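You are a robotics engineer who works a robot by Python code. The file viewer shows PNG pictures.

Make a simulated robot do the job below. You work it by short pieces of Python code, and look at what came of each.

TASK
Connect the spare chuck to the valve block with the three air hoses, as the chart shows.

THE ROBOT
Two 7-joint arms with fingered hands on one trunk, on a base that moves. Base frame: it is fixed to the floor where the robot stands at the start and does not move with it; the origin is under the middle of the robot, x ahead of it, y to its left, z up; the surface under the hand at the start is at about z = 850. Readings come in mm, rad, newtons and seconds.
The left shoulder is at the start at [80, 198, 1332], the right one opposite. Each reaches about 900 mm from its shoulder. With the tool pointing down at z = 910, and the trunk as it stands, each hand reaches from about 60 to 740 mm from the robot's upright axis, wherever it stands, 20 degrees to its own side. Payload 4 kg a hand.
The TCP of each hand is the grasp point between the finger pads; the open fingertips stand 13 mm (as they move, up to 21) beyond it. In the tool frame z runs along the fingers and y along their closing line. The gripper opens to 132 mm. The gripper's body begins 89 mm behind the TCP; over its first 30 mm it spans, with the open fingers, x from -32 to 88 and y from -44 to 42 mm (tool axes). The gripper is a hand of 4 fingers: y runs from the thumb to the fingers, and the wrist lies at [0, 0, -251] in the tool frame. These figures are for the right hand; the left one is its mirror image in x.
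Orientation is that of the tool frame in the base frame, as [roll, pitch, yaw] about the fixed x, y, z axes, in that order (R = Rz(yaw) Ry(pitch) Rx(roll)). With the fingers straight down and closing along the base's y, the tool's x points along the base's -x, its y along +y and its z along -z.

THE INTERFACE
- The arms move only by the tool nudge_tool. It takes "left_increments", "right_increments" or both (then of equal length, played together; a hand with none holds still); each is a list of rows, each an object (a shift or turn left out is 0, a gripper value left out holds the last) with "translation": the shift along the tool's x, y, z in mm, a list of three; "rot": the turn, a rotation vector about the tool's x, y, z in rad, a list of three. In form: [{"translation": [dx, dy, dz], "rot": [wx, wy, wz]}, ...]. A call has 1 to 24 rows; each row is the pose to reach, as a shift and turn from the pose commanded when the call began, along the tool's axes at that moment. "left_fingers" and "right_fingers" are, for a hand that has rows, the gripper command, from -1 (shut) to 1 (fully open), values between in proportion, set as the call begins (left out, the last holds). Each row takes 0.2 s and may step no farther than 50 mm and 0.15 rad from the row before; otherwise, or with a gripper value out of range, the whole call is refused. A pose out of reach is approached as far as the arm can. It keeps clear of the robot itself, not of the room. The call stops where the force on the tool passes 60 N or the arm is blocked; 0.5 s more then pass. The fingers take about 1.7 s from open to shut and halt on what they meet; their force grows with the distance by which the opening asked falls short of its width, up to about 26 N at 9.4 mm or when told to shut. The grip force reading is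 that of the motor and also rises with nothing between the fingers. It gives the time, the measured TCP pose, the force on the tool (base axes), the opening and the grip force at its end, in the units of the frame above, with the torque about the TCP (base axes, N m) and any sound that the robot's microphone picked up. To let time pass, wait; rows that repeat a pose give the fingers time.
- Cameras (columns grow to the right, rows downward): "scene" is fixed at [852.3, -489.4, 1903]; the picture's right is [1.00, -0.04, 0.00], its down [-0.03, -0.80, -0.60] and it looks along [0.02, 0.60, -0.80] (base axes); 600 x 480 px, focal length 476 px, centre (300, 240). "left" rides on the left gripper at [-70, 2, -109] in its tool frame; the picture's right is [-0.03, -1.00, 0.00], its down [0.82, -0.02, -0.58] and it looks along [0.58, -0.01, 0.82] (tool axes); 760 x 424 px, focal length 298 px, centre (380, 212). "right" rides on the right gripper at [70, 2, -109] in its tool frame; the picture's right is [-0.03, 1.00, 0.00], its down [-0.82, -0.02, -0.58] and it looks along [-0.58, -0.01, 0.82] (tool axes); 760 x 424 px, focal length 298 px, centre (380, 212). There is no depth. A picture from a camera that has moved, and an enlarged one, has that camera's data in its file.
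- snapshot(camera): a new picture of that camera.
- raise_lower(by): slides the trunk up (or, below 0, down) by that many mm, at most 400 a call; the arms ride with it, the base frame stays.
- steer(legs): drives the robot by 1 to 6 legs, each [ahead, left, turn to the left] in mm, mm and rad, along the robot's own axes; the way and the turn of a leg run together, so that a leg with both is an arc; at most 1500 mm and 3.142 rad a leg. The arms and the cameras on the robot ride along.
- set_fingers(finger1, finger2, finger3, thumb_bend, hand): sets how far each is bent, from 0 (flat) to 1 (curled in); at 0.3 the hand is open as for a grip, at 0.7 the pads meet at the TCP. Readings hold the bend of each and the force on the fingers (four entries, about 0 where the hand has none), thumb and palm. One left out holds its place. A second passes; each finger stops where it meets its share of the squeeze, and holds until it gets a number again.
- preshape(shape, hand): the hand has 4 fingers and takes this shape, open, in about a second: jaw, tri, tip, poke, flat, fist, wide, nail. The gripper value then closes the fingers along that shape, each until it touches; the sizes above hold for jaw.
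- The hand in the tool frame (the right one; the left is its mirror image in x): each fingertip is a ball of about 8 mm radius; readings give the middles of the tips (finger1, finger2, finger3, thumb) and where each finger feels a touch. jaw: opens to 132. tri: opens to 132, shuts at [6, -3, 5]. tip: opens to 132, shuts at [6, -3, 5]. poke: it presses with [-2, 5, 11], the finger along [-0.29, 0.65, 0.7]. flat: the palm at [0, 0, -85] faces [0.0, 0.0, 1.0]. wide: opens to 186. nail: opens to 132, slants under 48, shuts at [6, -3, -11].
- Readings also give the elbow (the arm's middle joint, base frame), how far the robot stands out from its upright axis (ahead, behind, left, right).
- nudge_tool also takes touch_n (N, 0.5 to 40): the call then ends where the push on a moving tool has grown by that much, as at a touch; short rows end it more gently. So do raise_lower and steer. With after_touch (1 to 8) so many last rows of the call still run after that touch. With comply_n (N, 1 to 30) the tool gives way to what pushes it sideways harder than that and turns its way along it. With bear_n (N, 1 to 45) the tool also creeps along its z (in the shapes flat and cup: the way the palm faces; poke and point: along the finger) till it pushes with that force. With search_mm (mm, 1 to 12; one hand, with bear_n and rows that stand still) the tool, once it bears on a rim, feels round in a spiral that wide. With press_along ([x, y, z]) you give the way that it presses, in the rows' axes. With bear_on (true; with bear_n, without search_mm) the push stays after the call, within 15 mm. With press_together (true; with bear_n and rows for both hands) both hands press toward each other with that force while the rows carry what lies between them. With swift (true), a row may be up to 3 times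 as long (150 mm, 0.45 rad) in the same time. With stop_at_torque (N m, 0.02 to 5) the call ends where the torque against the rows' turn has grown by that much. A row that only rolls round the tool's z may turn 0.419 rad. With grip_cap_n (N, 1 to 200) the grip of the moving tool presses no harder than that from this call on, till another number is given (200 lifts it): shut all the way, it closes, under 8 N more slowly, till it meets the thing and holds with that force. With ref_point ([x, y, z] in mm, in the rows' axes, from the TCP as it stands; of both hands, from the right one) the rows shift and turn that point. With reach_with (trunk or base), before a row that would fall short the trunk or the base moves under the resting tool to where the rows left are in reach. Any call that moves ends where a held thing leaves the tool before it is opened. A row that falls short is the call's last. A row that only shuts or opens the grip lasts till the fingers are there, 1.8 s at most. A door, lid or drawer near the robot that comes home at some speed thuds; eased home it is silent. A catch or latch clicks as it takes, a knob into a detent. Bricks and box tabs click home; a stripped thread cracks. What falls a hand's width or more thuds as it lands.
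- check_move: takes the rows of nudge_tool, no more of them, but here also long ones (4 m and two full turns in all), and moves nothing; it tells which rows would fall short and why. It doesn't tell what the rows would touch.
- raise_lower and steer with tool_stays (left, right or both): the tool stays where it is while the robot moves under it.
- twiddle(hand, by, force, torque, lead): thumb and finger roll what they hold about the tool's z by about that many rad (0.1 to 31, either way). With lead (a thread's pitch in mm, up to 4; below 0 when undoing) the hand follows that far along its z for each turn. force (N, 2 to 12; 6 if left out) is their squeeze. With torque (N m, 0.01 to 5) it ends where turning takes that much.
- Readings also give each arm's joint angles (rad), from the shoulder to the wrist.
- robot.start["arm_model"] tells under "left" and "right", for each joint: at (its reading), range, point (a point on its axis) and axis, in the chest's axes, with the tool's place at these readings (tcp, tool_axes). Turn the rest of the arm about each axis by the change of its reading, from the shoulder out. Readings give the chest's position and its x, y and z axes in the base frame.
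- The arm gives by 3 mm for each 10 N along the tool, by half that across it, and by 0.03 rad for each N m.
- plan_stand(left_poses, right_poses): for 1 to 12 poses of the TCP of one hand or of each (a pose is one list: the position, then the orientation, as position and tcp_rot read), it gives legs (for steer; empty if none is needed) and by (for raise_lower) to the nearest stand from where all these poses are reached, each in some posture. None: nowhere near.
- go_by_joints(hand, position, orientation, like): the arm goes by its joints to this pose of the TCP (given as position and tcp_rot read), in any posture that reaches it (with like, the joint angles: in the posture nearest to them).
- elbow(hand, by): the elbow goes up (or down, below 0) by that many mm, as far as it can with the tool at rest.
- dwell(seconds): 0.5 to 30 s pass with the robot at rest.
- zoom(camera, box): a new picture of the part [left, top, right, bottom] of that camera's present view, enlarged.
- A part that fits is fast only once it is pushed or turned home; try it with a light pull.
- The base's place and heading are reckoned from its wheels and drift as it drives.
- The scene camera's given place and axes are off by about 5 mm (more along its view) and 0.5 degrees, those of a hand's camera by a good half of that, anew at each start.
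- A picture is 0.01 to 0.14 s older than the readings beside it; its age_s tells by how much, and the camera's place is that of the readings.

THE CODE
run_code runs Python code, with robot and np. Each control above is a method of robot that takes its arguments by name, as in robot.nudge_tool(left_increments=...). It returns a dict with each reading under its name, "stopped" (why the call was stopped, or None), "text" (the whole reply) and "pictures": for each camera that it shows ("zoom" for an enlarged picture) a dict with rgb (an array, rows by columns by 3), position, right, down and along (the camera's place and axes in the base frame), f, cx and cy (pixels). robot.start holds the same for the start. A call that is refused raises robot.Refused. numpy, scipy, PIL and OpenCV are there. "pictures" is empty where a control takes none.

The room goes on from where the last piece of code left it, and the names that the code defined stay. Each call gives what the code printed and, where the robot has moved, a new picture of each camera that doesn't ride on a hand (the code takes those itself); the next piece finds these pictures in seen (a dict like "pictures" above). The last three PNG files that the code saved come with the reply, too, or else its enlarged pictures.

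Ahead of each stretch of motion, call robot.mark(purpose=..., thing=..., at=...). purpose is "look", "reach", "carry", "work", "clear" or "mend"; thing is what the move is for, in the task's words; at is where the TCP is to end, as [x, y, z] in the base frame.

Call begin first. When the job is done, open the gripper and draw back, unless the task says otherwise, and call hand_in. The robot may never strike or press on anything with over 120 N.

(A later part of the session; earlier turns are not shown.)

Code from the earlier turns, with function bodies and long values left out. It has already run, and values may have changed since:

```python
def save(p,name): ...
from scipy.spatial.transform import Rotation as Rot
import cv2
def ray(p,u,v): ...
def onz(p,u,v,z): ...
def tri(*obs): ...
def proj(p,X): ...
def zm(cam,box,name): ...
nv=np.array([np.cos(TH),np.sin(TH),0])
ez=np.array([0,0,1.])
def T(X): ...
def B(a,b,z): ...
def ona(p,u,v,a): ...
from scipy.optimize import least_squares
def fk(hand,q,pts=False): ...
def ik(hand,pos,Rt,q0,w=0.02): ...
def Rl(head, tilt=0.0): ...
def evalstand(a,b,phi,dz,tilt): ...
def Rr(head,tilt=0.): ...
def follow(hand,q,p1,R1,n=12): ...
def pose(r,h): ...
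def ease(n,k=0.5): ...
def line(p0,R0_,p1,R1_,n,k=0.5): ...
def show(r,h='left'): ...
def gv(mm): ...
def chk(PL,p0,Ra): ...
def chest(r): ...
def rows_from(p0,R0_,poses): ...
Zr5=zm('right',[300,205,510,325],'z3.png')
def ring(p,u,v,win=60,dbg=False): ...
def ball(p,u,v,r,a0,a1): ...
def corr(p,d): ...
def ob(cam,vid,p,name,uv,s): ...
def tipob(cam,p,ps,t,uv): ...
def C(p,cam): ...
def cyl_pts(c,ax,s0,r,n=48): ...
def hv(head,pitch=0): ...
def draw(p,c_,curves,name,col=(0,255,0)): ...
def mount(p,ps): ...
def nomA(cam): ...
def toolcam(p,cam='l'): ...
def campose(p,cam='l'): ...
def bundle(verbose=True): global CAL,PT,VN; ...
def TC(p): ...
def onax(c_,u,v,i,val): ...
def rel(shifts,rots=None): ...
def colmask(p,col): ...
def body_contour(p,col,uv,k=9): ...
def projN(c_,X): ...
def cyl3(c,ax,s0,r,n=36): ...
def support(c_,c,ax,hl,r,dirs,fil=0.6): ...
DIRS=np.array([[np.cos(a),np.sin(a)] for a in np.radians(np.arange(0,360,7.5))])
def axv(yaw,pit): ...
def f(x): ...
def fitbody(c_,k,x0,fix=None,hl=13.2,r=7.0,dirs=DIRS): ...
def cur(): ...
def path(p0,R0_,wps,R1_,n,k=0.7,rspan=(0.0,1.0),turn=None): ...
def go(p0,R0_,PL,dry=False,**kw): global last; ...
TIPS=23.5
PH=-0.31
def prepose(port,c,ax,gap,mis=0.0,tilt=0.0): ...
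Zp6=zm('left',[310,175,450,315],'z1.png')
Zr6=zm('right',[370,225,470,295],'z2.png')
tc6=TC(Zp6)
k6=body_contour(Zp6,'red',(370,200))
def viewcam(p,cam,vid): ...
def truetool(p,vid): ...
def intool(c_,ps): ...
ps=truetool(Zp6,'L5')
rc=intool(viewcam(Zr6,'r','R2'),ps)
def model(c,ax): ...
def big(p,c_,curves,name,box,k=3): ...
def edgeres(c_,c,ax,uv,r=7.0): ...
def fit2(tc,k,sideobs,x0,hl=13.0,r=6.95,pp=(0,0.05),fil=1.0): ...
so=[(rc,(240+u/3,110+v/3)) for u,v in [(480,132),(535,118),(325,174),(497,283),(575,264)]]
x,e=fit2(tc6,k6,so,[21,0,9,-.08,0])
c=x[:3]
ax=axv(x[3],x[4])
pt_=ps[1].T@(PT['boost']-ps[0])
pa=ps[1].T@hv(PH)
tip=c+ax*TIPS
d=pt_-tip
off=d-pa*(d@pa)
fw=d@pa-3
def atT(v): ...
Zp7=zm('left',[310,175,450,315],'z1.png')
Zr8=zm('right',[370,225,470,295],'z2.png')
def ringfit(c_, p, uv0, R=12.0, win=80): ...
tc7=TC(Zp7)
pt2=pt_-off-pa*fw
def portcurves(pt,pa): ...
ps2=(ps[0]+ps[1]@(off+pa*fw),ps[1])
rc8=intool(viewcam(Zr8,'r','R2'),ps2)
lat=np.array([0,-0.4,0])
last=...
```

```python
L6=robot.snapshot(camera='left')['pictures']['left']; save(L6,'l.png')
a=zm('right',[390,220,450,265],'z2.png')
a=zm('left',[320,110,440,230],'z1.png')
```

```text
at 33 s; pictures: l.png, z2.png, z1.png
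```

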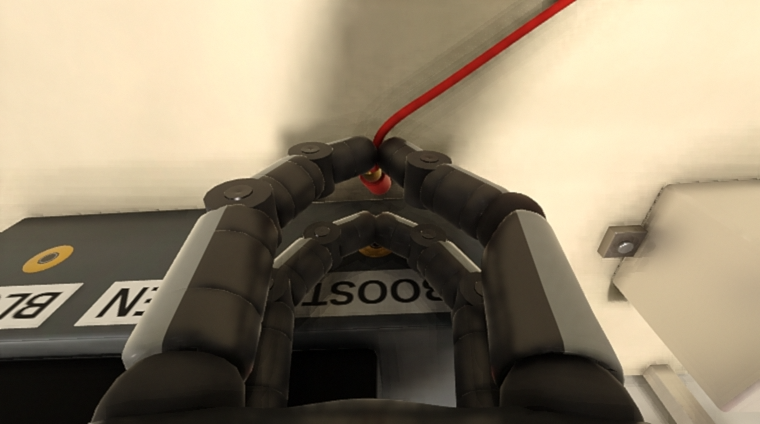

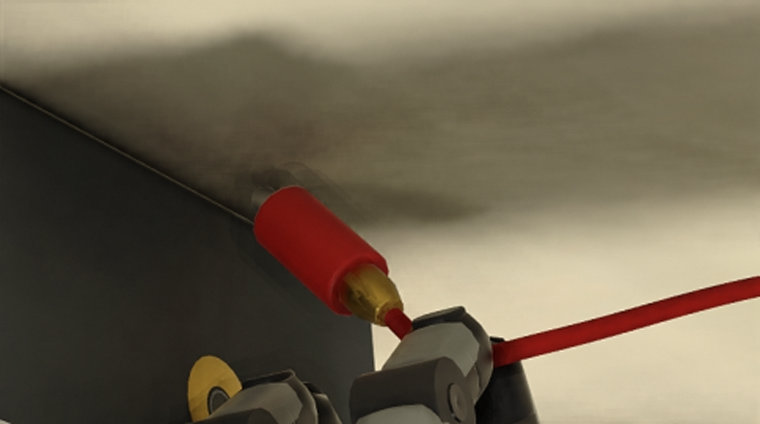

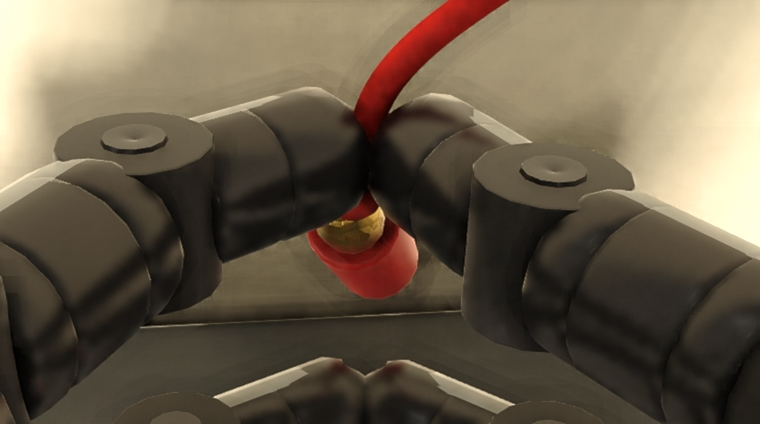

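```python
robot.mark(purpose='mend',thing='red air hose',at=atT(np.array([-52,0,31.])))
last=robot.nudge_tool(left_increments=rel([[-7,0,1],[-19,0,6],[-32,0,14],[-43,0,23],[-50,0,29],[-52,0,31]]));show(last)
a=zm('left',[320,130,440,290],'z2.png')
last=robot.preshape(shape='nail',hand='left');show(last)
L6=robot.snapshot(camera='left')['pictures']['left']; save(L6,'l.png')
Zp9=zm('left',[320,130,440,290],'z1.png')
```

```text
t 34.7 stopped None
left T [ 898.87 -382.34  875.4 ] head -5.31 tilt 0.23 roll -0.21
 F(table) [ 1.44 -0.95  3.4 ] tq [0.06, -0.1, -0.01] gap 0.1 grip 26.2 ff [0.0, 0.0, 0.0, 0.0, 0.0, 0.0] bend [0.7, 0.72, 0.72, 0.7]
 tips [[-18.3, 8.3, 6.0], [17.7, 4.9, 2.5], [17.6, -4.3, 2.7], [-18.1, -7.1, 6.1]] q [-0.103, -0.168, 0.833, 1.262, 2.159, 2.491, 1.0]
  | left joints allow a turn about the tool's z of: [4.189, -2.269]
t 36.0 stopped None
left T [ 897.91 -382.03  873.2 ] head -5.19 tilt -0.11 roll -0.09
 F(table) [-0.1   0.26  0.1 ] tq [0.03, -0.04, 0.03] gap 124.0 grip 0.1 ff [0.0, 0.0, 0.1, 0.0, 0.0, 0.0] bend [0.35, 0.34, 0.34, 0.33]
 tips [[-18.1, 66.4, 8.2], [17.6, 66.7, 6.9], [18.2, -66.8, 8.2], [-18.0, -68.8, 7.1]] q [-0.103, -0.166, 0.833, 1.258, 2.161, 2.492, 0.998]
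at 36 s; pictures: scene, z2.png, l.png, z1.png
```

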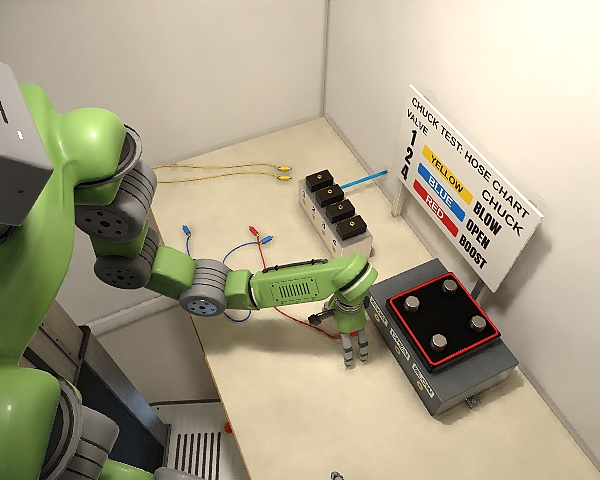

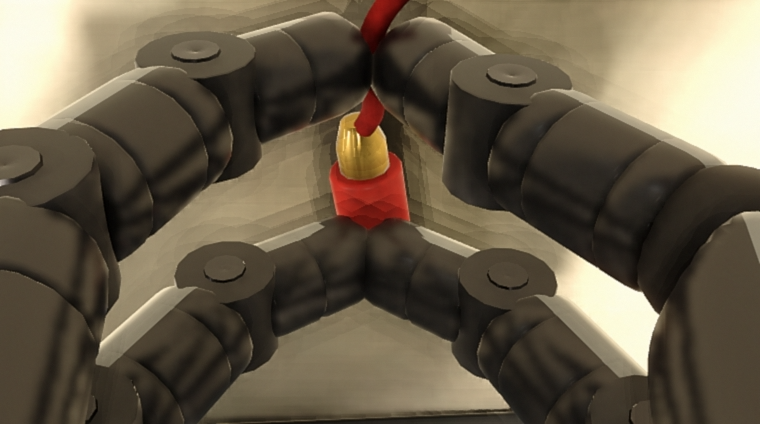

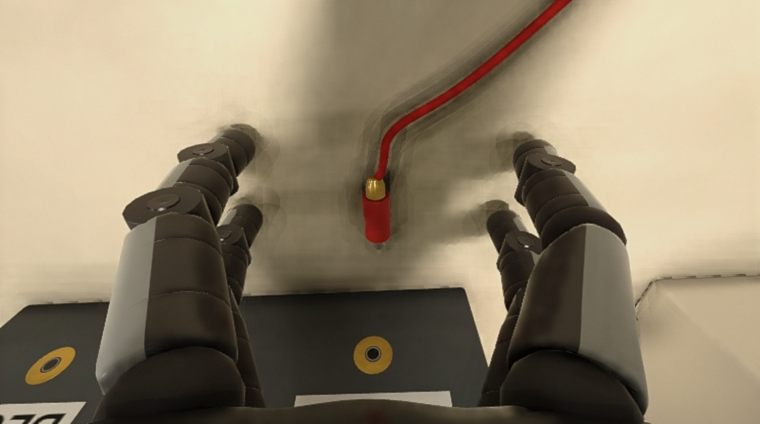

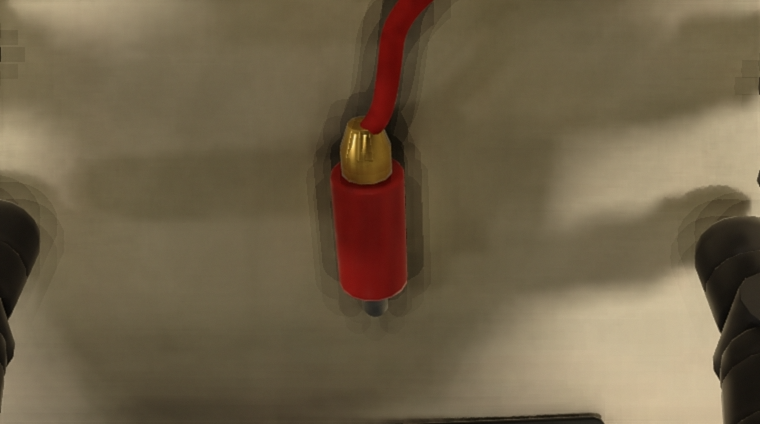

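```python
ZP=856.8
def plug_on_table(p,col,uv,x0yaw=0.0):
    pc,Rc_=campose(p);pr,Rr_=pose(last,'left');pz=(pc[2]+pr[2])/2
    tc=TC(p);k=body_contour(p,col,np.array(uv,float));z=pz-ZP
    c0=onax(tc,*k.mean(0),2,z);sup=(k@DIRS.T).max(0)+.5
    def f(x): return support(tc,np.array([x[0],x[1],z]),axv(x[2],0),x[3],x[4],DIRS,1.0)-sup
    s_=least_squares(f,[c0[0],c0[1],x0yaw,13,7],loss='soft_l1');x=s_.x
    print('plug in tool',np.array([x[0],x[1],z]),'yaw',np.degrees(x[2]).round(2),'hl,r',x[3:],'res',np.std(s_.fun).round(2),'z',pc[2].round(1),pr[2])
    return np.array([x[0],x[1],z]),x[2]
c,yw=plug_on_table(Zp9,'red',(370,240))
def align(c,yw,back=2.5):
    Rz=Rot.from_rotvec([0,0,yw]).as_matrix();t=c-Rz@np.array([18+back,0,0]);t[2]=0;return t
t=align(c,yw);print(t)
robot.mark(purpose='mend',thing='red air hose',at=atT(t+[0,0,15]))
last=robot.nudge_tool(left_increments=rel([t*a for a in (.3,.7,1,1,1)],[[0,0,yw*a] for a in (.3,.7,1,1,1)]),left_fingers=gv(24));show(last)
L6=robot.snapshot(camera='left')['pictures']['left']; save(L6,'l.png')
Zp9=zm('left',[300,130,460,290],'z1.png');a=zm('right',[390,215,470,275],'z2.png')
```

```text
plug in tool [20.13 -0.06 16.51] yaw -3.84 hl,r [13.3   7.04] res 1.55 z 873.4 873.2
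[-0.33  1.31  0.  ]
t 38.4 stopped None
left T [ 898.94 -382.69  873.8 ] head -1.58 tilt -0.23 roll -0.44
 F(table) [0.88 0.28 0.2 ] tq [-0.01, -0.02, -0.02] gap 26.5 grip 2.8 ff [0.0, 0.0, 0.0, 0.0, 0.1, 0.0] bend [0.68, 0.69, 0.68, 0.52]
 tips [[-17.6, 19.6, -10.7], [18.1, 20.4, -10.9], [18.2, -19.9, -10.7], [-17.1, -21.2, -11.4]] q [-0.105, -0.15, 0.815, 1.26, 2.157, 2.496, 1.061]
  | left_mean force: [0.03, -0.06, -0.06]
  | right_mean force: [-0.02, -0.29, 0.04]
  | left joints allow a turn about the tool's z of: [4.363, -2.269]
at 38 s; pictures: scene, l.png, z1.png, z2.png
```

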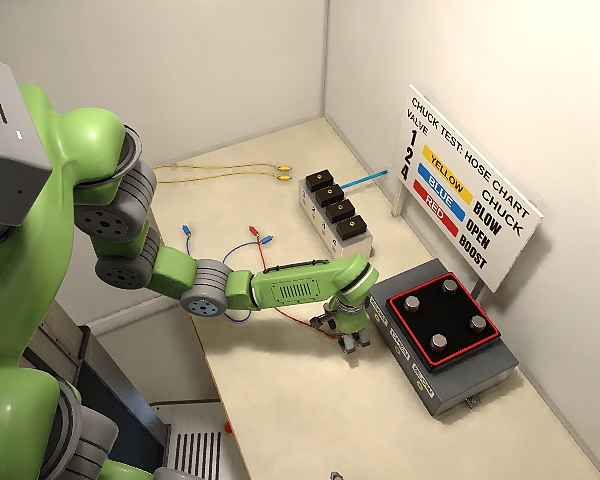

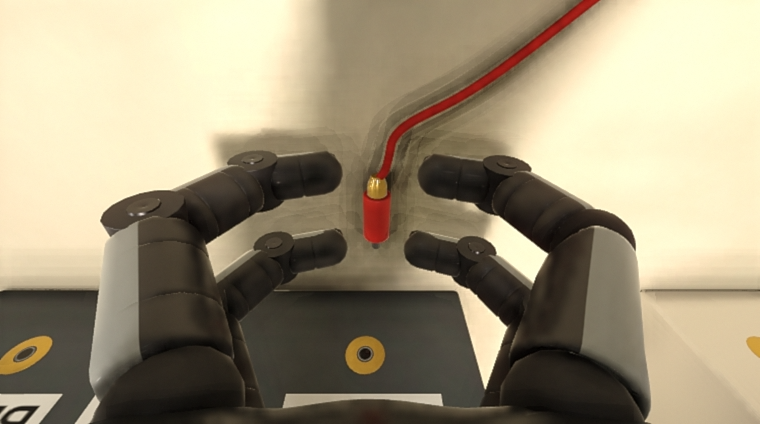

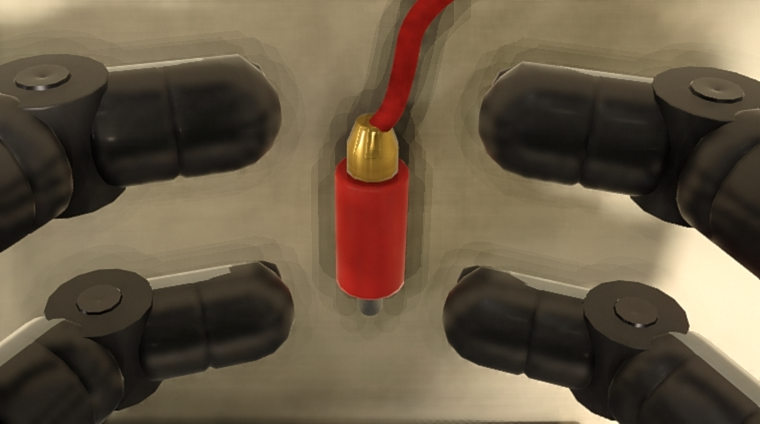

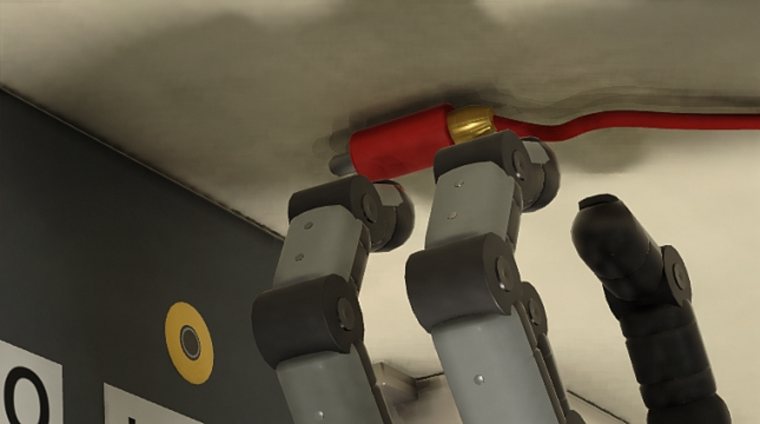

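```python
c,yw=plug_on_table(Zp9,'red',(370,240))
t=align(c,yw);print(t)
zs=[8,16,20,21.5,23,24,25,26,27,28,29,30]
last=robot.nudge_tool(left_increments=rel([t+[0,0,z] for z in zs]),touch_n=3);show(last)
Zp9=zm('left',[300,150,460,310],'z3.png')
last=robot.nudge_tool(left_increments=rel([[0,0,0]]*3),left_fingers=-1,grip_cap_n=5,bear_n=3);show(last)
Zp10=zm('left',[300,150,460,310],'z1.png');a=zm('right',[390,215,470,275],'z2.png')
```

```text
plug in tool [19.66 -0.19 16.52] yaw -0.21 hl,r [13.54  6.9 ] res 1.68 z 872.8 873.8
[-0.84 -0.12  0.  ]
t 41.8 stopped stopped in row 12 (left hand): the force on the tool changed by as much as was asked; the commanded pose now lies on the row's line, as far along as the tool got
left T [ 898.37 -384.52  846.9 ] head -1.58 tilt -0.23 roll -0.44
 F(table) [0.35 0.07 0.  ] tq [-0.02, 0.0, -0.01] gap 24.3 grip 0.0 ff [0.0, 0.3, 0.0, 0.1, 0.1, 0.0] bend [0.68, 0.68, 0.68, 0.53]
 tips [[-17.6, 19.6, -10.7], [18.1, 20.4, -10.9], [18.2, -19.9, -10.7], [-17.9, -20.0, -10.8]] q [-0.106, -0.131, 0.719, 1.283, 2.234, 2.393, 1.14]
  | left joints allow a turn about the tool's z of: [4.363, -1.92]
  | stopped in row 12 (left hand): the force on the tool changed by as much as was asked; the commanded pose now lies on the row's line, as far along as the tool got
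t 43.7 stopped None
left T [ 898.57 -384.06  846.5 ] head -1.7 tilt -0.29 roll -0.44
 F(table) [ 0.38 -0.38  0.6 ] tq [0.03, -0.03, -0.02] gap 4.8 grip 4.8 ff [0.2, 4.1, 3.7, 0.1, 0.5, 0.0] bend [0.76, 0.72, 0.72, 0.6]
 tips [[-17.7, 6.7, -10.9], [17.4, 12.8, -10.1], [17.7, -12.5, -10.7], [-17.8, -8.2, -10.8]] q [-0.105, -0.129, 0.719, 1.281, 2.234, 2.393, 1.138]
  | left_mean force: [-0.15, 0.02, 2.92]
  | left_touch: [-, [17.7, 6.3, -9.9], [18.8, -6.7, -11.2], [-17.9, -10.2, -2.7]]
  | right_mean force: [-0.01, 0.16, -0.17]
  | left joints allow a turn about the tool's z of: [4.363, -1.92]
at 44 s; pictures: scene, z3.png, z1.png, z2.png
```

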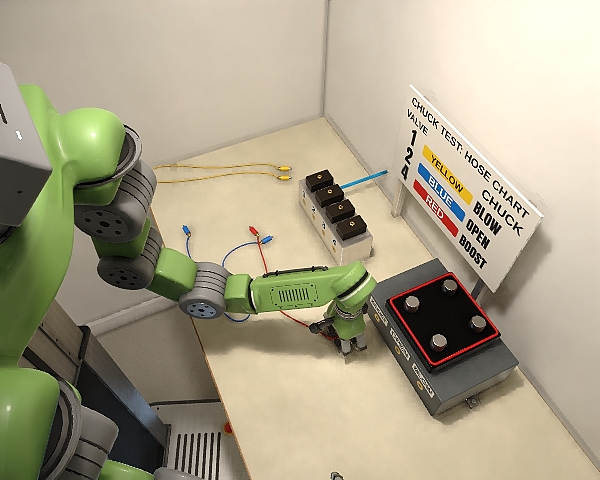

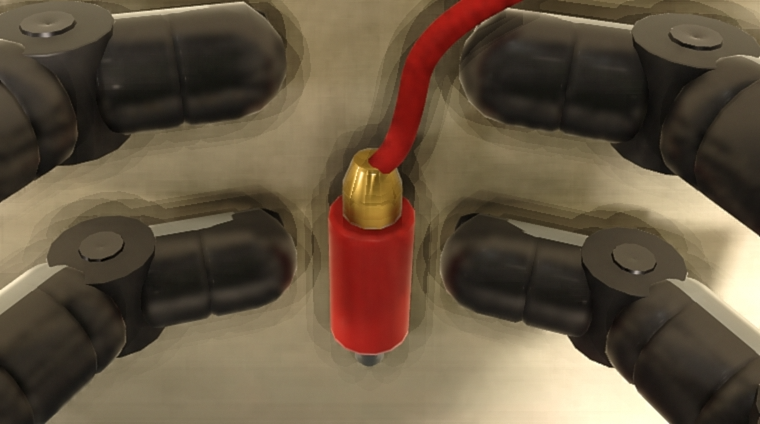

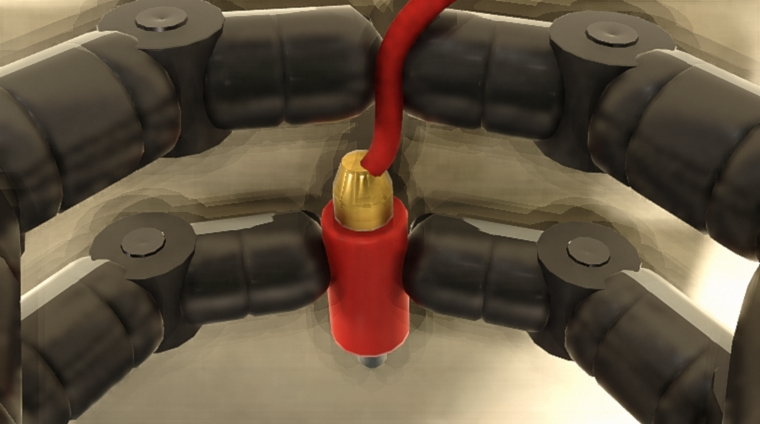

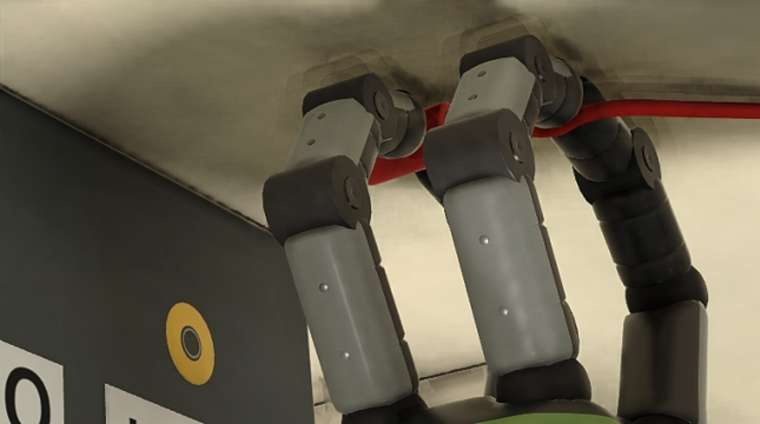

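```python
c,yw=plug_on_table(Zp10,'red',(370,280))
c_in=c.copy();ax_in=axv(yw,0)
p1,R1_=prepose('boost',c_in,ax_in,11);print(T(p1))
p0,Ra=cur();t0=T(p0)
PL=[(p0+ez*8,Ra),(p0+ez*16,Ra)]+path(p0+ez*16,Ra,[B(t0[0]+8,(t0[1]+T(p1)[1])/2,877),p1],R1_,5,k=0.3)
print([T(p).round() for p,_ in PL])
robot.mark(purpose='carry',thing='red air hose to chuck port BOOST',at=[float(x) for x in p1])
go(p0,Ra,PL,grip_cap_n=12)
Zp11=zm('left',[310,185,450,325],'z1.png');Zr11=zm('right',[370,225,470,295],'z2.png')
```

```text
plug in tool [ 21.02   0.18 -10.26] yaw -3.34 hl,r [13.31  6.97] res 1.96 z 846.6 846.5
[ 927.62 -387.47  884.27]
[array([ 898., -383.,  855.]), array([ 898., -383.,  863.]), array([ 901., -384.,  869.]), array([ 905., -385.,  876.]), array([ 913., -386.,  881.]), array([ 921., -387.,  883.]), array([ 928., -387.,  884.])]
max step 9.1 0.008 every row is in reach
t 45.5 stopped None
left T [ 926.35 -386.52  883.6 ] head -3.36 tilt 0.23 roll -0.09
 F(table) [ 0.74  0.45 -0.2 ] tq [0.02, 0.01, 0.01] gap 4.3 grip 11.9 ff [0.0, 9.5, 9.3, 0.0, 0.0, 0.1] bend [0.76, 0.73, 0.73, 0.6]
 tips [[-17.7, 5.5, -11.3], [18.4, 12.2, -11.7], [17.5, -12.1, -11.5], [-17.8, -8.2, -10.8]] q [-0.082, -0.059, 0.801, 1.19, 2.155, 2.499, 1.005]
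  | left_touch: [-, [17.7, 7.3, -10.6], [18.9, -6.3, -10.8], -]
  | left joints allow a turn about the tool's z of: [4.363, -2.269]
at 45 s; pictures: scene, z1.png, z2.png
```

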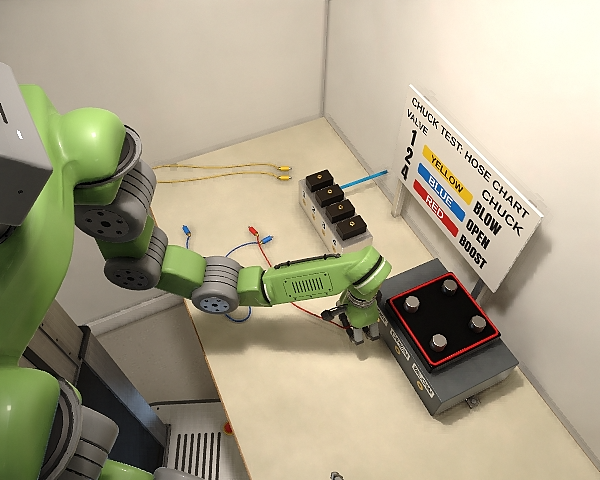

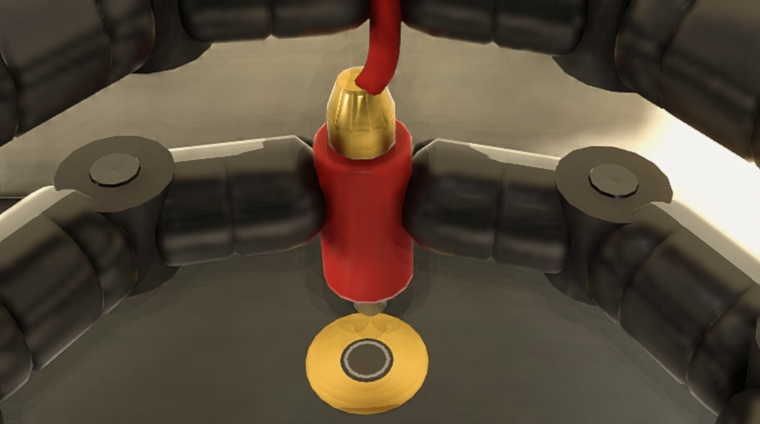

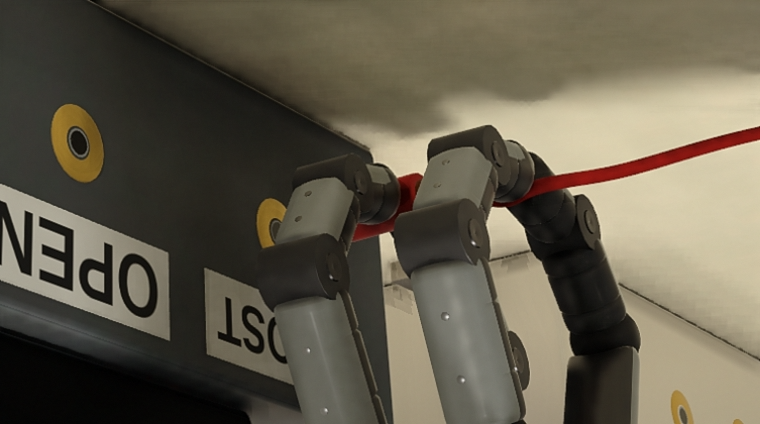

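```python
RC0=viewcam(Zr5,'r','R2')
def rcam(p):
    q=dict(RC0);q.update(f=p['f'],cx=p['cx'],cy=p['cy']);return q
print(ring(Zr11,77,143,55),proj(rcam(Zr11),PT['open']))
def ring_pts(p,u,v,win):
    im=np.asarray(p['rgb']).astype(np.uint8);hsv=cv2.cvtColor(cv2.GaussianBlur(im,(3,3),0),cv2.COLOR_RGB2HSV).astype(float)
    S=hsv[...,1]*((hsv[...,0]>12)&(hsv[...,0]<30))
    from scipy.ndimage import map_coordinates
    g=cv2.GaussianBlur((im[...,0].astype(np.float32)-im[...,2]),(3,3),0);pts=[]
    for a in np.radians(np.r_[np.linspace(-35,215,50)]):
        rs=np.arange(win*0.6,win*1.3,.25);xs=u+rs*np.cos(a);ys=v+rs*np.sin(a)
        pr=map_coordinates(g,[ys-.5,xs-.5],order=1,mode='nearest');i=np.argmin(np.gradient(pr));pts.append((xs[i],ys[i]))
    return np.array(pts)
def ringres(c_,pt,pa,R,pts):
    out=[]
    for u,v in pts:
        o,d=ray(c_,u,v);X=o+d*((pt-o)@pa)/(d@pa);out.append(np.linalg.norm(X-pt)-R)
    return np.array(out)
rp=ring_pts(Zp6,378,343,52);print('ring radius from the calibrated view',np.median(ringres(tc6,pt_,pa,0,rp)),np.std(ringres(tc6,pt_,pa,0,rp)))
Zr12=zm('right',[400,238,445,272],'z3.png')
big(Zr12,rcam(Zr12),[],'z2.png',[200,60,560,330],2)
```

```text
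(77.49042129516602, 143.25409698486328) [ 76.02 144.66]
ring radius from the calibrated view 10.39272139121942 0.10380371451682814
at 45 s; pictures: z3.png, z2.png
```

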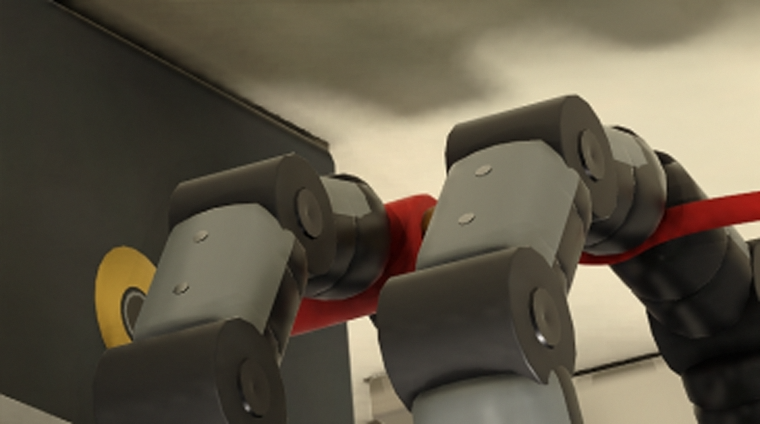

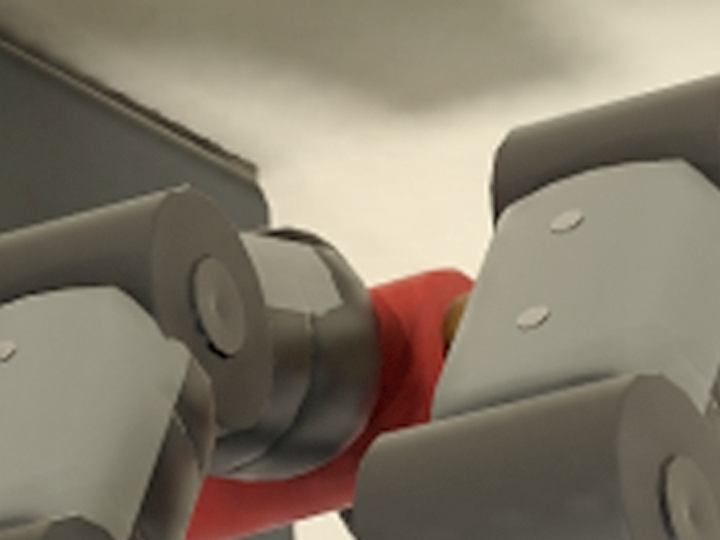

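```python
RR=10.4
def solve_align(Zl,col,uvplug,uvring,rwin,port,side,zprior=-10.3,name='z1.png',ringarc=None):
    tc=TC(Zl);k=body_contour(Zl,col,np.array(uvplug,float)) if not isinstance(col,np.ndarray) else col
    sup=(k@DIRS.T).max(0)+.5
    rp=ring_pts(Zl,uvring[0],uvring[1],rwin)
    pc,Rc_=campose(Zl);pr,Rr_=pose(last,'left');pm=(pc+pr)/2;Rm=Rot.from_matrix([Rc_,Rr_]).mean().as_matrix()
    def un(x): return x[:3],axv(x[3],x[4]),(pm+x[5:8],Rm@Rot.from_rotvec(x[8:11]).as_matrix())
    def f(x):
        c,ax,ps=un(x);pt=ps[1].T@(PT[port]-ps[0]);pa=ps[1].T@hv(PH)
        e=list((support(tc,c,ax,13.0,6.95,DIRS,1.0)-sup)/5)
        e+=list(ringres(tc,pt,pa,RR,rp)/0.35)
        e+=[edgeres(intool(c_,ps),c,ax,uv)/0.25 for c_,uv in side]
        e+=list(x[5:8]/0.9)+list(x[8:11]/0.003)+[x[4]/0.04,(x[2]-zprior)/0.8]
        return np.array(e)
    c0=onax(tc,*k.mean(0),2,zprior)
    s_=least_squares(f,np.r_[c0,0,0,np.zeros(6)],loss='soft_l1',x_scale='jac');c,ax,ps=un(s_.x)
    pt=ps[1].T@(PT[port]-ps[0]);pa=ps[1].T@hv(PH);tip=c+ax*TIPS;d=pt-tip;off=d-pa*(d@pa)
    print('plug',c,'yaw,pitch',np.degrees(s_.x[3:5]),'tool corr',T(s_.x[5:8]),'side res',s_.fun[len(DIRS)+len(rp):len(DIRS)+len(rp)+len(side)]*.25)
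    print('gap',round(d@pa,2),'off',off,'port axis yaw,pitch',np.degrees([np.arctan2(pa[1],pa[0]),np.arcsin(pa[2])]))
    u=proj(tc,c).astype(int);box=[max(u[0]-130,0),max(u[1]-170,0),min(u[0]+130,760),424]
    big(Zl,tc,model(c,ax)+[cyl3(pt,pa,0,RR),cyl3(pt,pa,0,3.2)],name,box,2)
    return dict(c=c,ax=ax,ps=ps,pt=pt,pa=pa,gap=d@pa,off=off)
def sidepts(p,pts,port=None):
    c_=rcam(p);return [(c_,uv) for uv in pts]
rc=rcam(Zr12);rc['cx']+=1.4;rc['cy']-=1.2
A=solve_align(Zp11,'red',(365,230),(367,363),55,'boost',[(rc,(200+u/2,60+v/2)) for u,v in [(375,288),(430,271),(215,536),(290,522),(348,506)]])
big(Zr12,intool(rc,A['ps']),model(A['c'],A['ax'])+[cyl3(A['pt'],A['pa'],0,RR)],'z2.png',[80,130,520,400],2)
```

```text
plug [ 21.6    0.22 -10.36] yaw,pitch [-2.74  0.67] tool corr [0.23 0.01 0.32] side res [-0.16  0.   -0.25  0.05 -0.06]
gap 11.11 off [ 0.04  0.72 -0.25] port axis yaw,pitch [-3.11  0.21]
at 45 s; pictures: z1.png, z2.png
```

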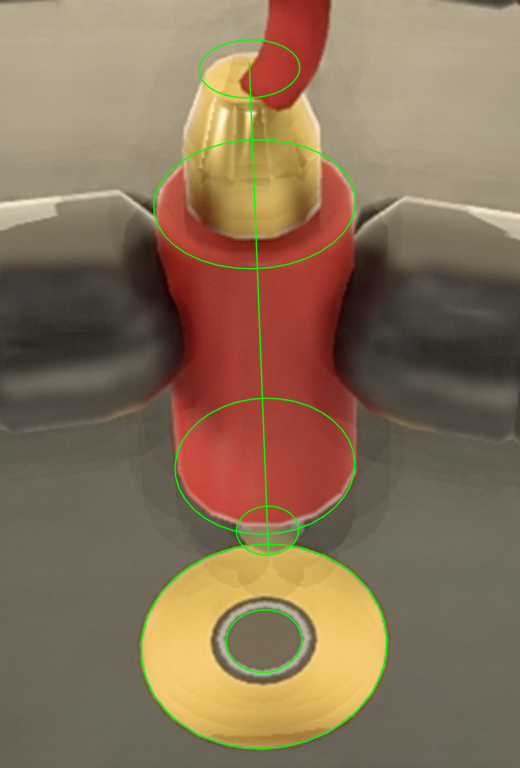

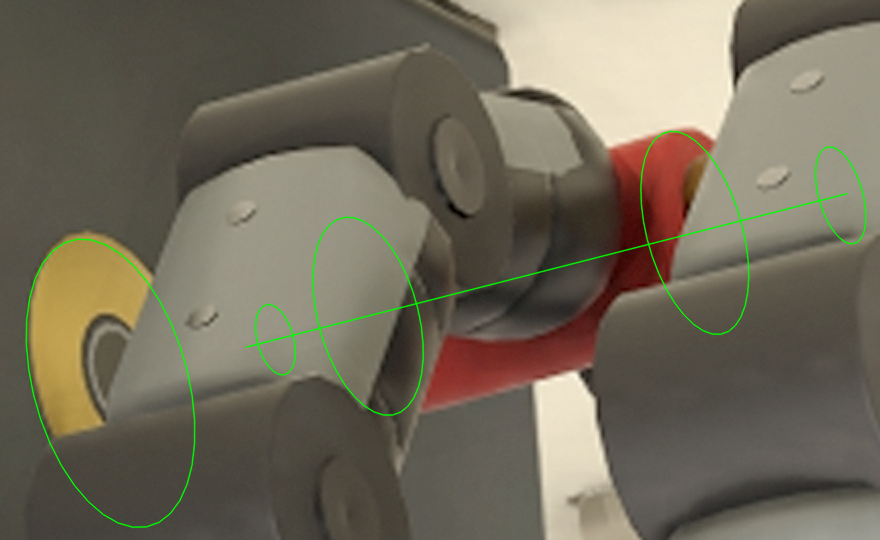

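```python
pa=A['pa'];off=A['off']+[0,0,0.3];g=A['gap']
robot.mark(purpose='work',thing='red air hose into chuck port BOOST',at=atT(off+pa*(g+11)))
ds=[g-6,g-2,g,g+1.5,g+3,g+4.5,g+6,g+7.5,g+9,g+10,g+11,g+12,g+13]
last=robot.nudge_tool(left_increments=rel([off+pa*s_ for s_ in ds]),touch_n=6);show(last)
Zp12=zm('left',[310,185,450,325],'z1.png');Zr13=zm('right',[370,225,470,295],'z2.png')
```

```text
t 47.9 stopped stopped in row 10 (left hand): the force on the tool changed by as much as was asked; the commanded pose now lies on the row's line, as far along as the tool got
left T [ 942.34 -388.82  884.2 ] head -3.36 tilt 0.23 roll -0.09
 F(table) [-1.33 -0.3  -0.1 ] tq [-0.01, -0.03, -0.04] gap 4.3 grip 12.2 ff [0.0, 10.1, 9.0, 0.0, 0.0, 0.1] bend [0.76, 0.73, 0.73, 0.6]
 tips [[-17.7, 5.5, -11.3], [18.4, 12.2, -11.7], [17.5, -12.1, -11.5], [-17.8, -8.2, -10.8]] q [-0.066, 0.009, 0.761, 1.15, 2.18, 2.466, 1.014]
  | left_touch: [-, [17.8, 7.8, -11.2], [19.1, -6.5, -11.0], -]
  | left joints allow a turn about the tool's z of: [4.363, -2.094]
  | stopped in row 10 (left hand): the force on the tool changed by as much as was asked; the commanded pose now lies on the row's line, as far along as the tool got
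at 48 s; pictures: scene, z1.png, z2.png
```

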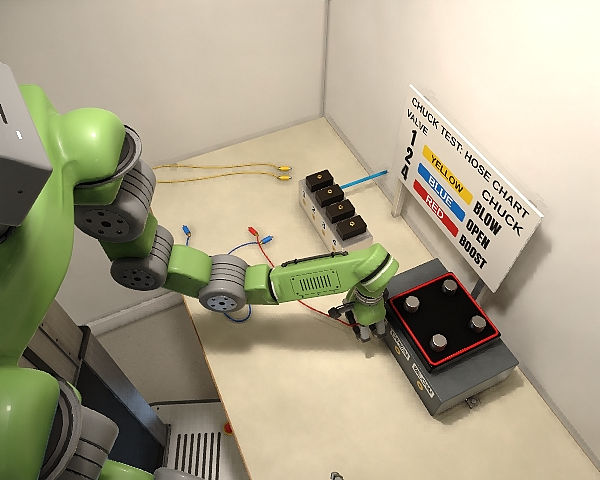

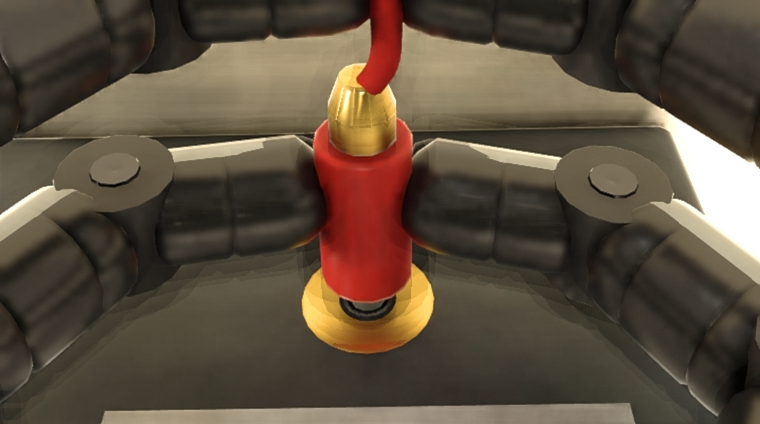

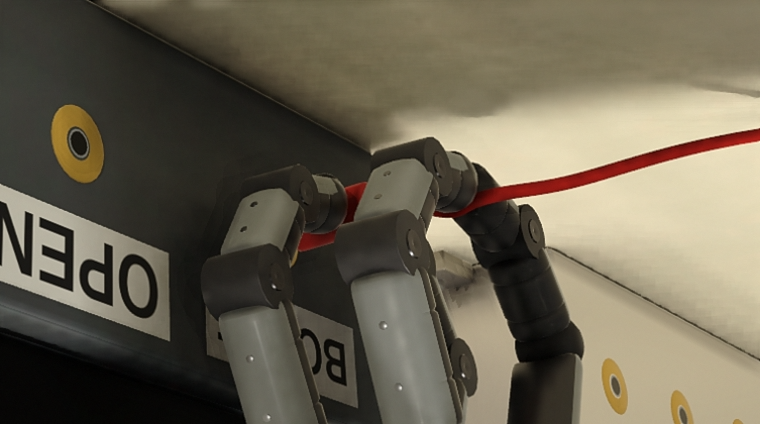

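```python
def depth(Zl,col,uvplug,port,uvring=None,name='z1.png',A0=None):
    # how far the nipple is in, from the ring's lower arc and the body's outline
    tc=TC(Zl);k=body_contour(Zl,col,np.array(uvplug,float)) if not isinstance(col,np.ndarray) else col
    sup=(k@DIRS.T).max(0)+.5;A0=A0 or A;z=A0['c'][2]
    s1=least_squares(lambda x:support(tc,np.array([x[0],x[1],z]),axv(x[2],np.arcsin(A0['ax'][2])),13,6.95,DIRS,1.)-sup,[A0['c'][0],A0['c'][1],0],loss='soft_l1').x
    c=np.array([s1[0],s1[1],z]);ax=axv(s1[2],np.arcsin(A0['ax'][2]));pa=A0['pa']
    # ring: scan along the axis
    im=np.asarray(Zl['rgb']).astype(np.float32);g=cv2.GaussianBlur(im.mean(2)*0+(im[...,0]-im[...,2]),(3,3),0)
    from scipy.ndimage import map_coordinates
    best=None
    for s_ in np.arange(10,30,.1):
      for dy in np.arange(-1.5,1.51,.25):
        pt=c+ax*s_+[0,dy,0];a=cyl3(pt,pa,0,RR-.3,72);b=cyl3(pt,pa,0,RR+.3,72);ua=projN(tc,a);ub=projN(tc,b);m=ua[:,1]>proj(tc,pt)[1]-5
        sc=np.mean(map_coordinates(g,[ua[m,1]-.5,ua[m,0]-.5],order=1)-map_coordinates(g,[ub[m,1]-.5,ub[m,0]-.5],order=1))
        if best is None or sc>best[0]: best=(sc,s_,dy)
    _,s_,dy=best;pt=c+ax*s_+[0,dy,0]
    print('plug',c,'yaw',np.degrees(s1[2]).round(1),'body-to-face gap',round(s_-13,1),'dy',dy)
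    u=proj(tc,c).astype(int);big(Zl,tc,model(c,ax)[:2]+[cyl3(pt,pa,0,RR)],name,[max(u[0]-130,0),max(u[1]-170,0),min(u[0]+130,760),424],2)
    return s_-13
depth(Zp12,'red',(365,230),'boost',name='z3.png')
last=robot.nudge_tool(left_increments=rel([pa*s_ for s_ in np.arange(1,12.1,1)]),touch_n=20,grip_cap_n=22);show(last)
Zp12=zm('left',[310,185,450,325],'z1.png');Zr13=zm('right',[370,225,470,295],'z2.png')
depth(Zp12,'red',(365,230),'boost')
```

```text
plug [ 21.53   0.24 -10.36] yaw -2.5 body-to-face gap 6.9 dy 0.0
t 50.6 stopped None
left T [ 948.43 -388.06  884.1 ] head -3.36 tilt 0.23 roll -0.09
 F(table) [-15.31   1.35   0.9 ] tq [0.05, -0.19, 0.0] gap 4.3 grip 21.7 ff [0.0, 18.0, 18.2, 0.0, 0.0, 0.1] bend [0.76, 0.73, 0.73, 0.86]
 tips [[-17.5, 5.2, -11.5], [17.8, 11.9, -11.7], [18.5, -10.8, -11.2], [-18.9, -8.1, -12.1]] q [-0.058, 0.051, 0.731, 1.122, 2.197, 2.447, 1.021]
  | left_touch: [-, [18.5, 7.6, -11.5], [18.5, -6.1, -11.6], -]
  | left joints allow a turn about the tool's z of: [4.363, -2.094]
  | heard: snap
plug [ 21.31   0.37 -10.36] yaw -3.2 body-to-face gap 0.3 dy 0.0
at 51 s; pictures: scene, z3.png, z2.png, z1.png
```

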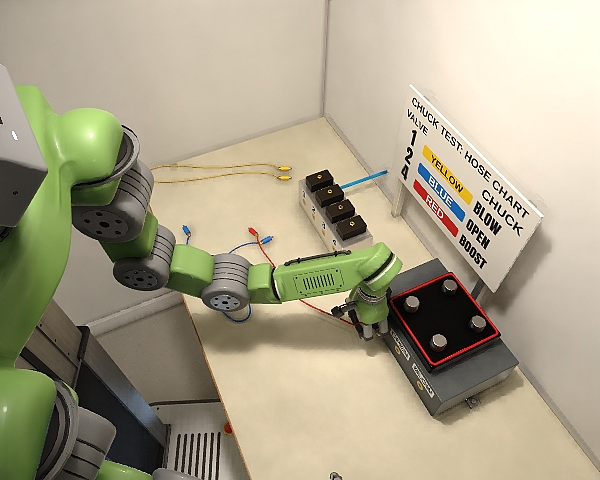

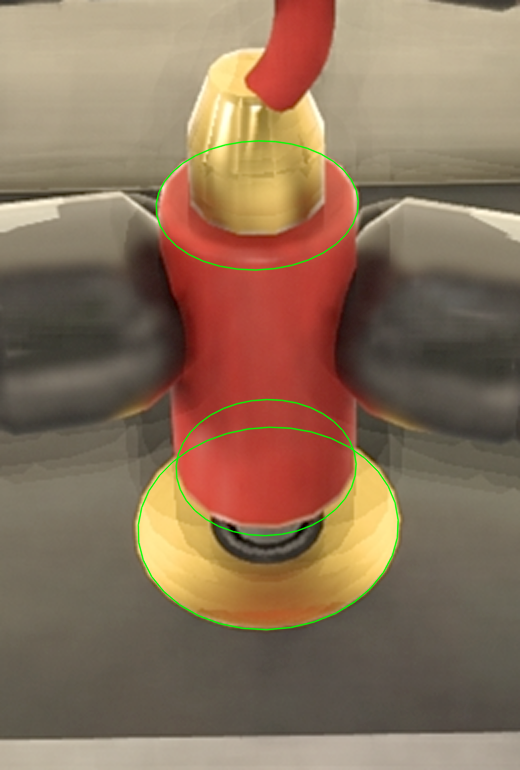

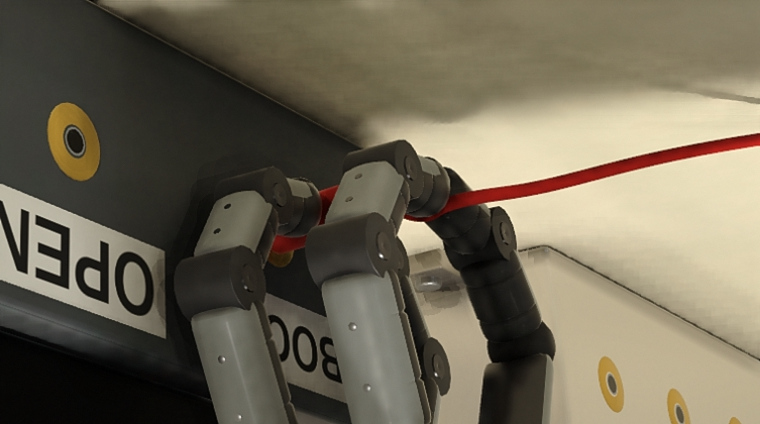

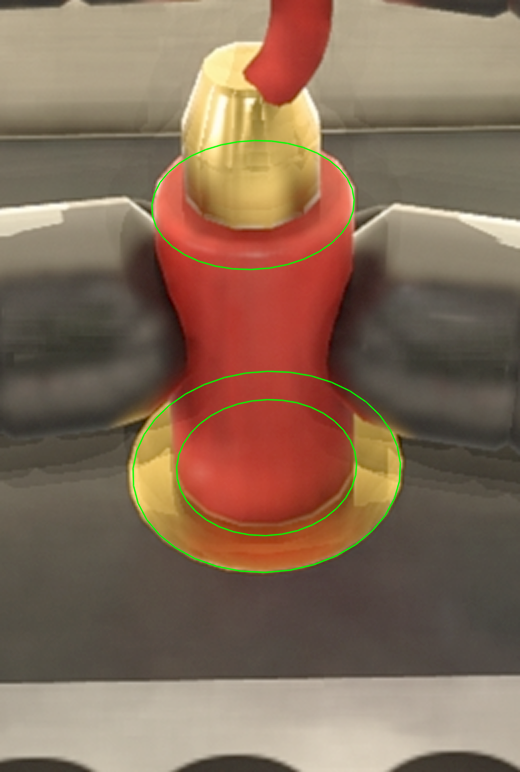

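```python
robot.mark(purpose='work',thing='red air hose in chuck port BOOST (light pull)',at=atT(-pa*2))
last=robot.nudge_tool(left_increments=rel([-pa*s_ for s_ in (3,6,8,8,8)]));show(last)
Zp12=zm('left',[310,185,450,325],'z1.png');depth(Zp12,'red',(365,230),'boost')
Zs7=zm('scene',[170,205,300,300],'z2.png')
```

```text
t 51.7 stopped None
left T [ 947.91 -388.27  884.3 ] head -3.36 tilt 0.34 roll -0.09
 F(table) [ 4.33  0.21 -0.5 ] tq [-0.01, 0.04, -0.02] gap 4.3 grip 22.3 ff [0.0, 18.2, 17.6, 0.0, 0.1, 0.0] bend [0.76, 0.73, 0.73, 0.86]
 tips [[-17.5, 5.2, -11.5], [17.8, 11.9, -11.7], [18.5, -10.8, -11.2], [-18.9, -8.1, -12.1]] q [-0.063, 0.026, 0.75, 1.14, 2.183, 2.461, 1.014]
  | left_mean force: [3.34, 1.19, -0.43]
  | left_touch: [-, [18.3, 7.7, -11.2], [18.8, -6.2, -11.5], -]
  | right_mean force: [0.5, 0.05, 0.53]
  | left joints allow a turn about the tool's z of: [4.363, -2.094]
plug [ 22.5    0.31 -10.36] yaw -3.2 body-to-face gap -0.7 dy 0.25
at 52 s; pictures: scene, z1.png, z2.png
```

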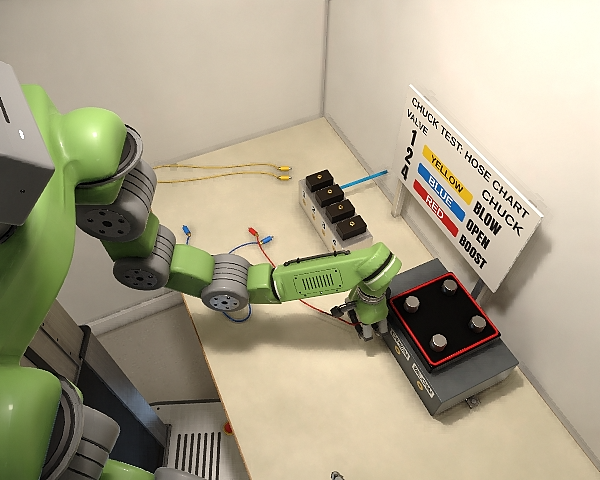

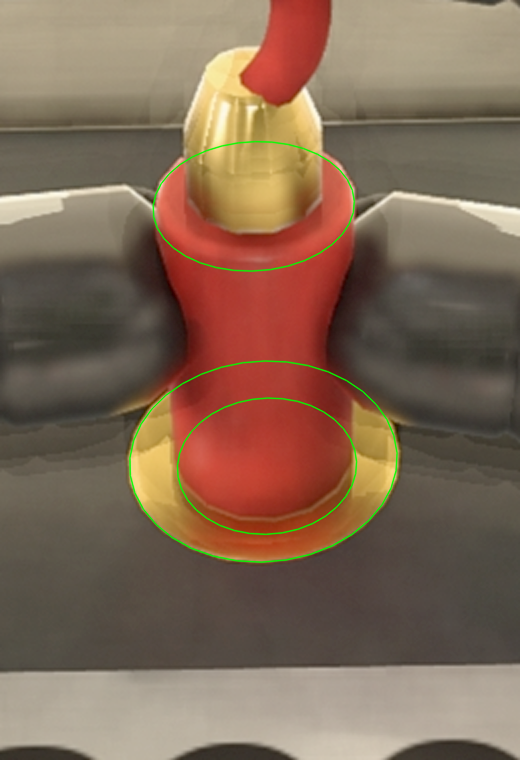

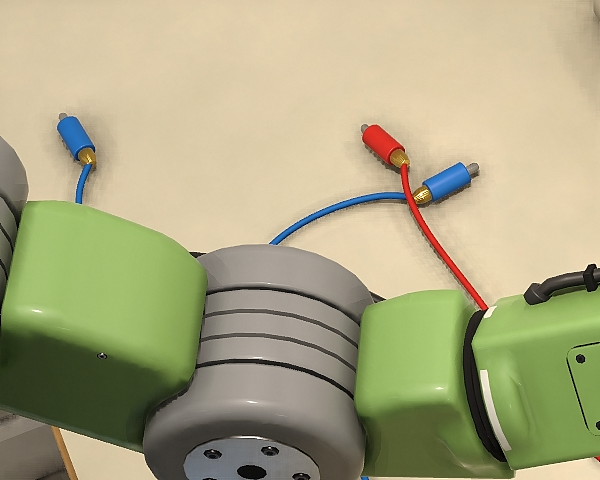

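```python
sc=C(Zs7,'s')
def seg(c_,a,b,z=ZP):
    A_=onz(c_,*a,z);B_=onz(c_,*b,z);d=T(B_-A_);return A_,B_,np.degrees(np.arctan2(d[1],d[0]))
for n,a,b,m in [('red2',(406,164),(363,126),(383,145)),('blueB',(416,198),(479,167),(447,181)),('blueA',(89,165),(61,115),(75,137))]:
    A_,B_,h=seg(sc,a,b);print(n,'tail',T(A_),'tip',T(B_),'mid',T(onz(sc,*m,ZP)),'head',h)
r2=onz(sc,383,145,ZP);h2=seg(sc,(406,164),(363,126))[2];Rt=Rl(h2)
for n,uv in dict(bTail=(416,198),bRear=(428,191),bMid=(447,181),bFront=(466,173),bTip=(479,167),h1=(405,180),h2=(413,205),h3=(428,235),h4=(455,275),b1=(380,196),b2=(340,206),b3=(300,224)).items(): print(n,Rt.T@(onz(sc,*uv,ZP)-r2))
```

```text
red2 tail [829.98 -16.46 856.8 ] tip [817.5   21.57 856.8 ] mid [822.96   2.82 856.8 ] head 108.16464766430498
blueB tail [825.65 -42.39 856.8 ] tip [868.54 -37.36 856.8 ] mid [847.15 -38.73 856.8 ] head 6.700425531697847
blueA tail [658.36  64.6  856.8 ] tip [654.61 108.75 856.8 ] mid [657.19  88.7  856.8 ] head 94.85472145905452
bTail [-43.8  -11.54   0.  ]
bRear [-44.81  -3.02   0.  ]
bMid [-47.02  10.03   0.  ]
bFront [-50.37  22.17   0.  ]
bTip [-52.38  30.78   0.  ]
h1 [-29.19  -7.58   0.  ]
h2 [-46.47 -16.18   0.  ]
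h3 [-69.   -24.02   0.  ]
h4 [-101.14  -31.32    0.  ]
b1 [-27.95 -26.01   0.  ]
b2 [-17.25 -47.84   0.  ]
b3 [-11.14 -73.17   0.  ]
at 52 s; pictures: none, as the robot has not moved
```

```python
def grasp_tcp(X,head,back=2.5,z=846.5):
    R=Rl(head);p=np.array(X,float)-R[:,0]*(18+back);p[2]=z;return p,R
p0,Ra=cur();t0=T(p0)
robot.mark(purpose='clear',thing='red air hose',at=[float(x) for x in B(t0[0]-12,t0[1],925)])
up=B(t0[0]-12,t0[1],922)
go(p0,Ra,[(p0,Ra),(p0+ez*8-nv*1,Ra),(p0+ez*22-nv*4,Ra),(up,Ra)],left_fingers=gv(25))
a=zm('right',[370,225,470,295],'z2.png')
```

```text
max step 18.0 0.0 every row is in reach
t 54.4 stopped None
left T [ 934.45 -387.17  923.3 ] head -3.42 tilt 0.46 roll 0.03
 F(table) [ 1.02  0.87 -0.9 ] tq [0.0, 0.01, -0.04] gap 25.9 grip 0.1 ff [0.0, 0.0, 0.0, 0.0, 0.1, 0.1] bend [0.67, 0.68, 0.68, 0.53]
 tips [[-17.9, 20.8, -10.7], [18.5, 22.0, -11.1], [17.3, -20.8, -11.1], [-19.5, -19.5, -10.9]] q [-0.075, -0.052, 0.927, 1.121, 2.044, 2.635, 0.888]
  | left joints allow a turn about the tool's z of: [4.189, -2.269]
at 54 s; pictures: scene, z2.png
```

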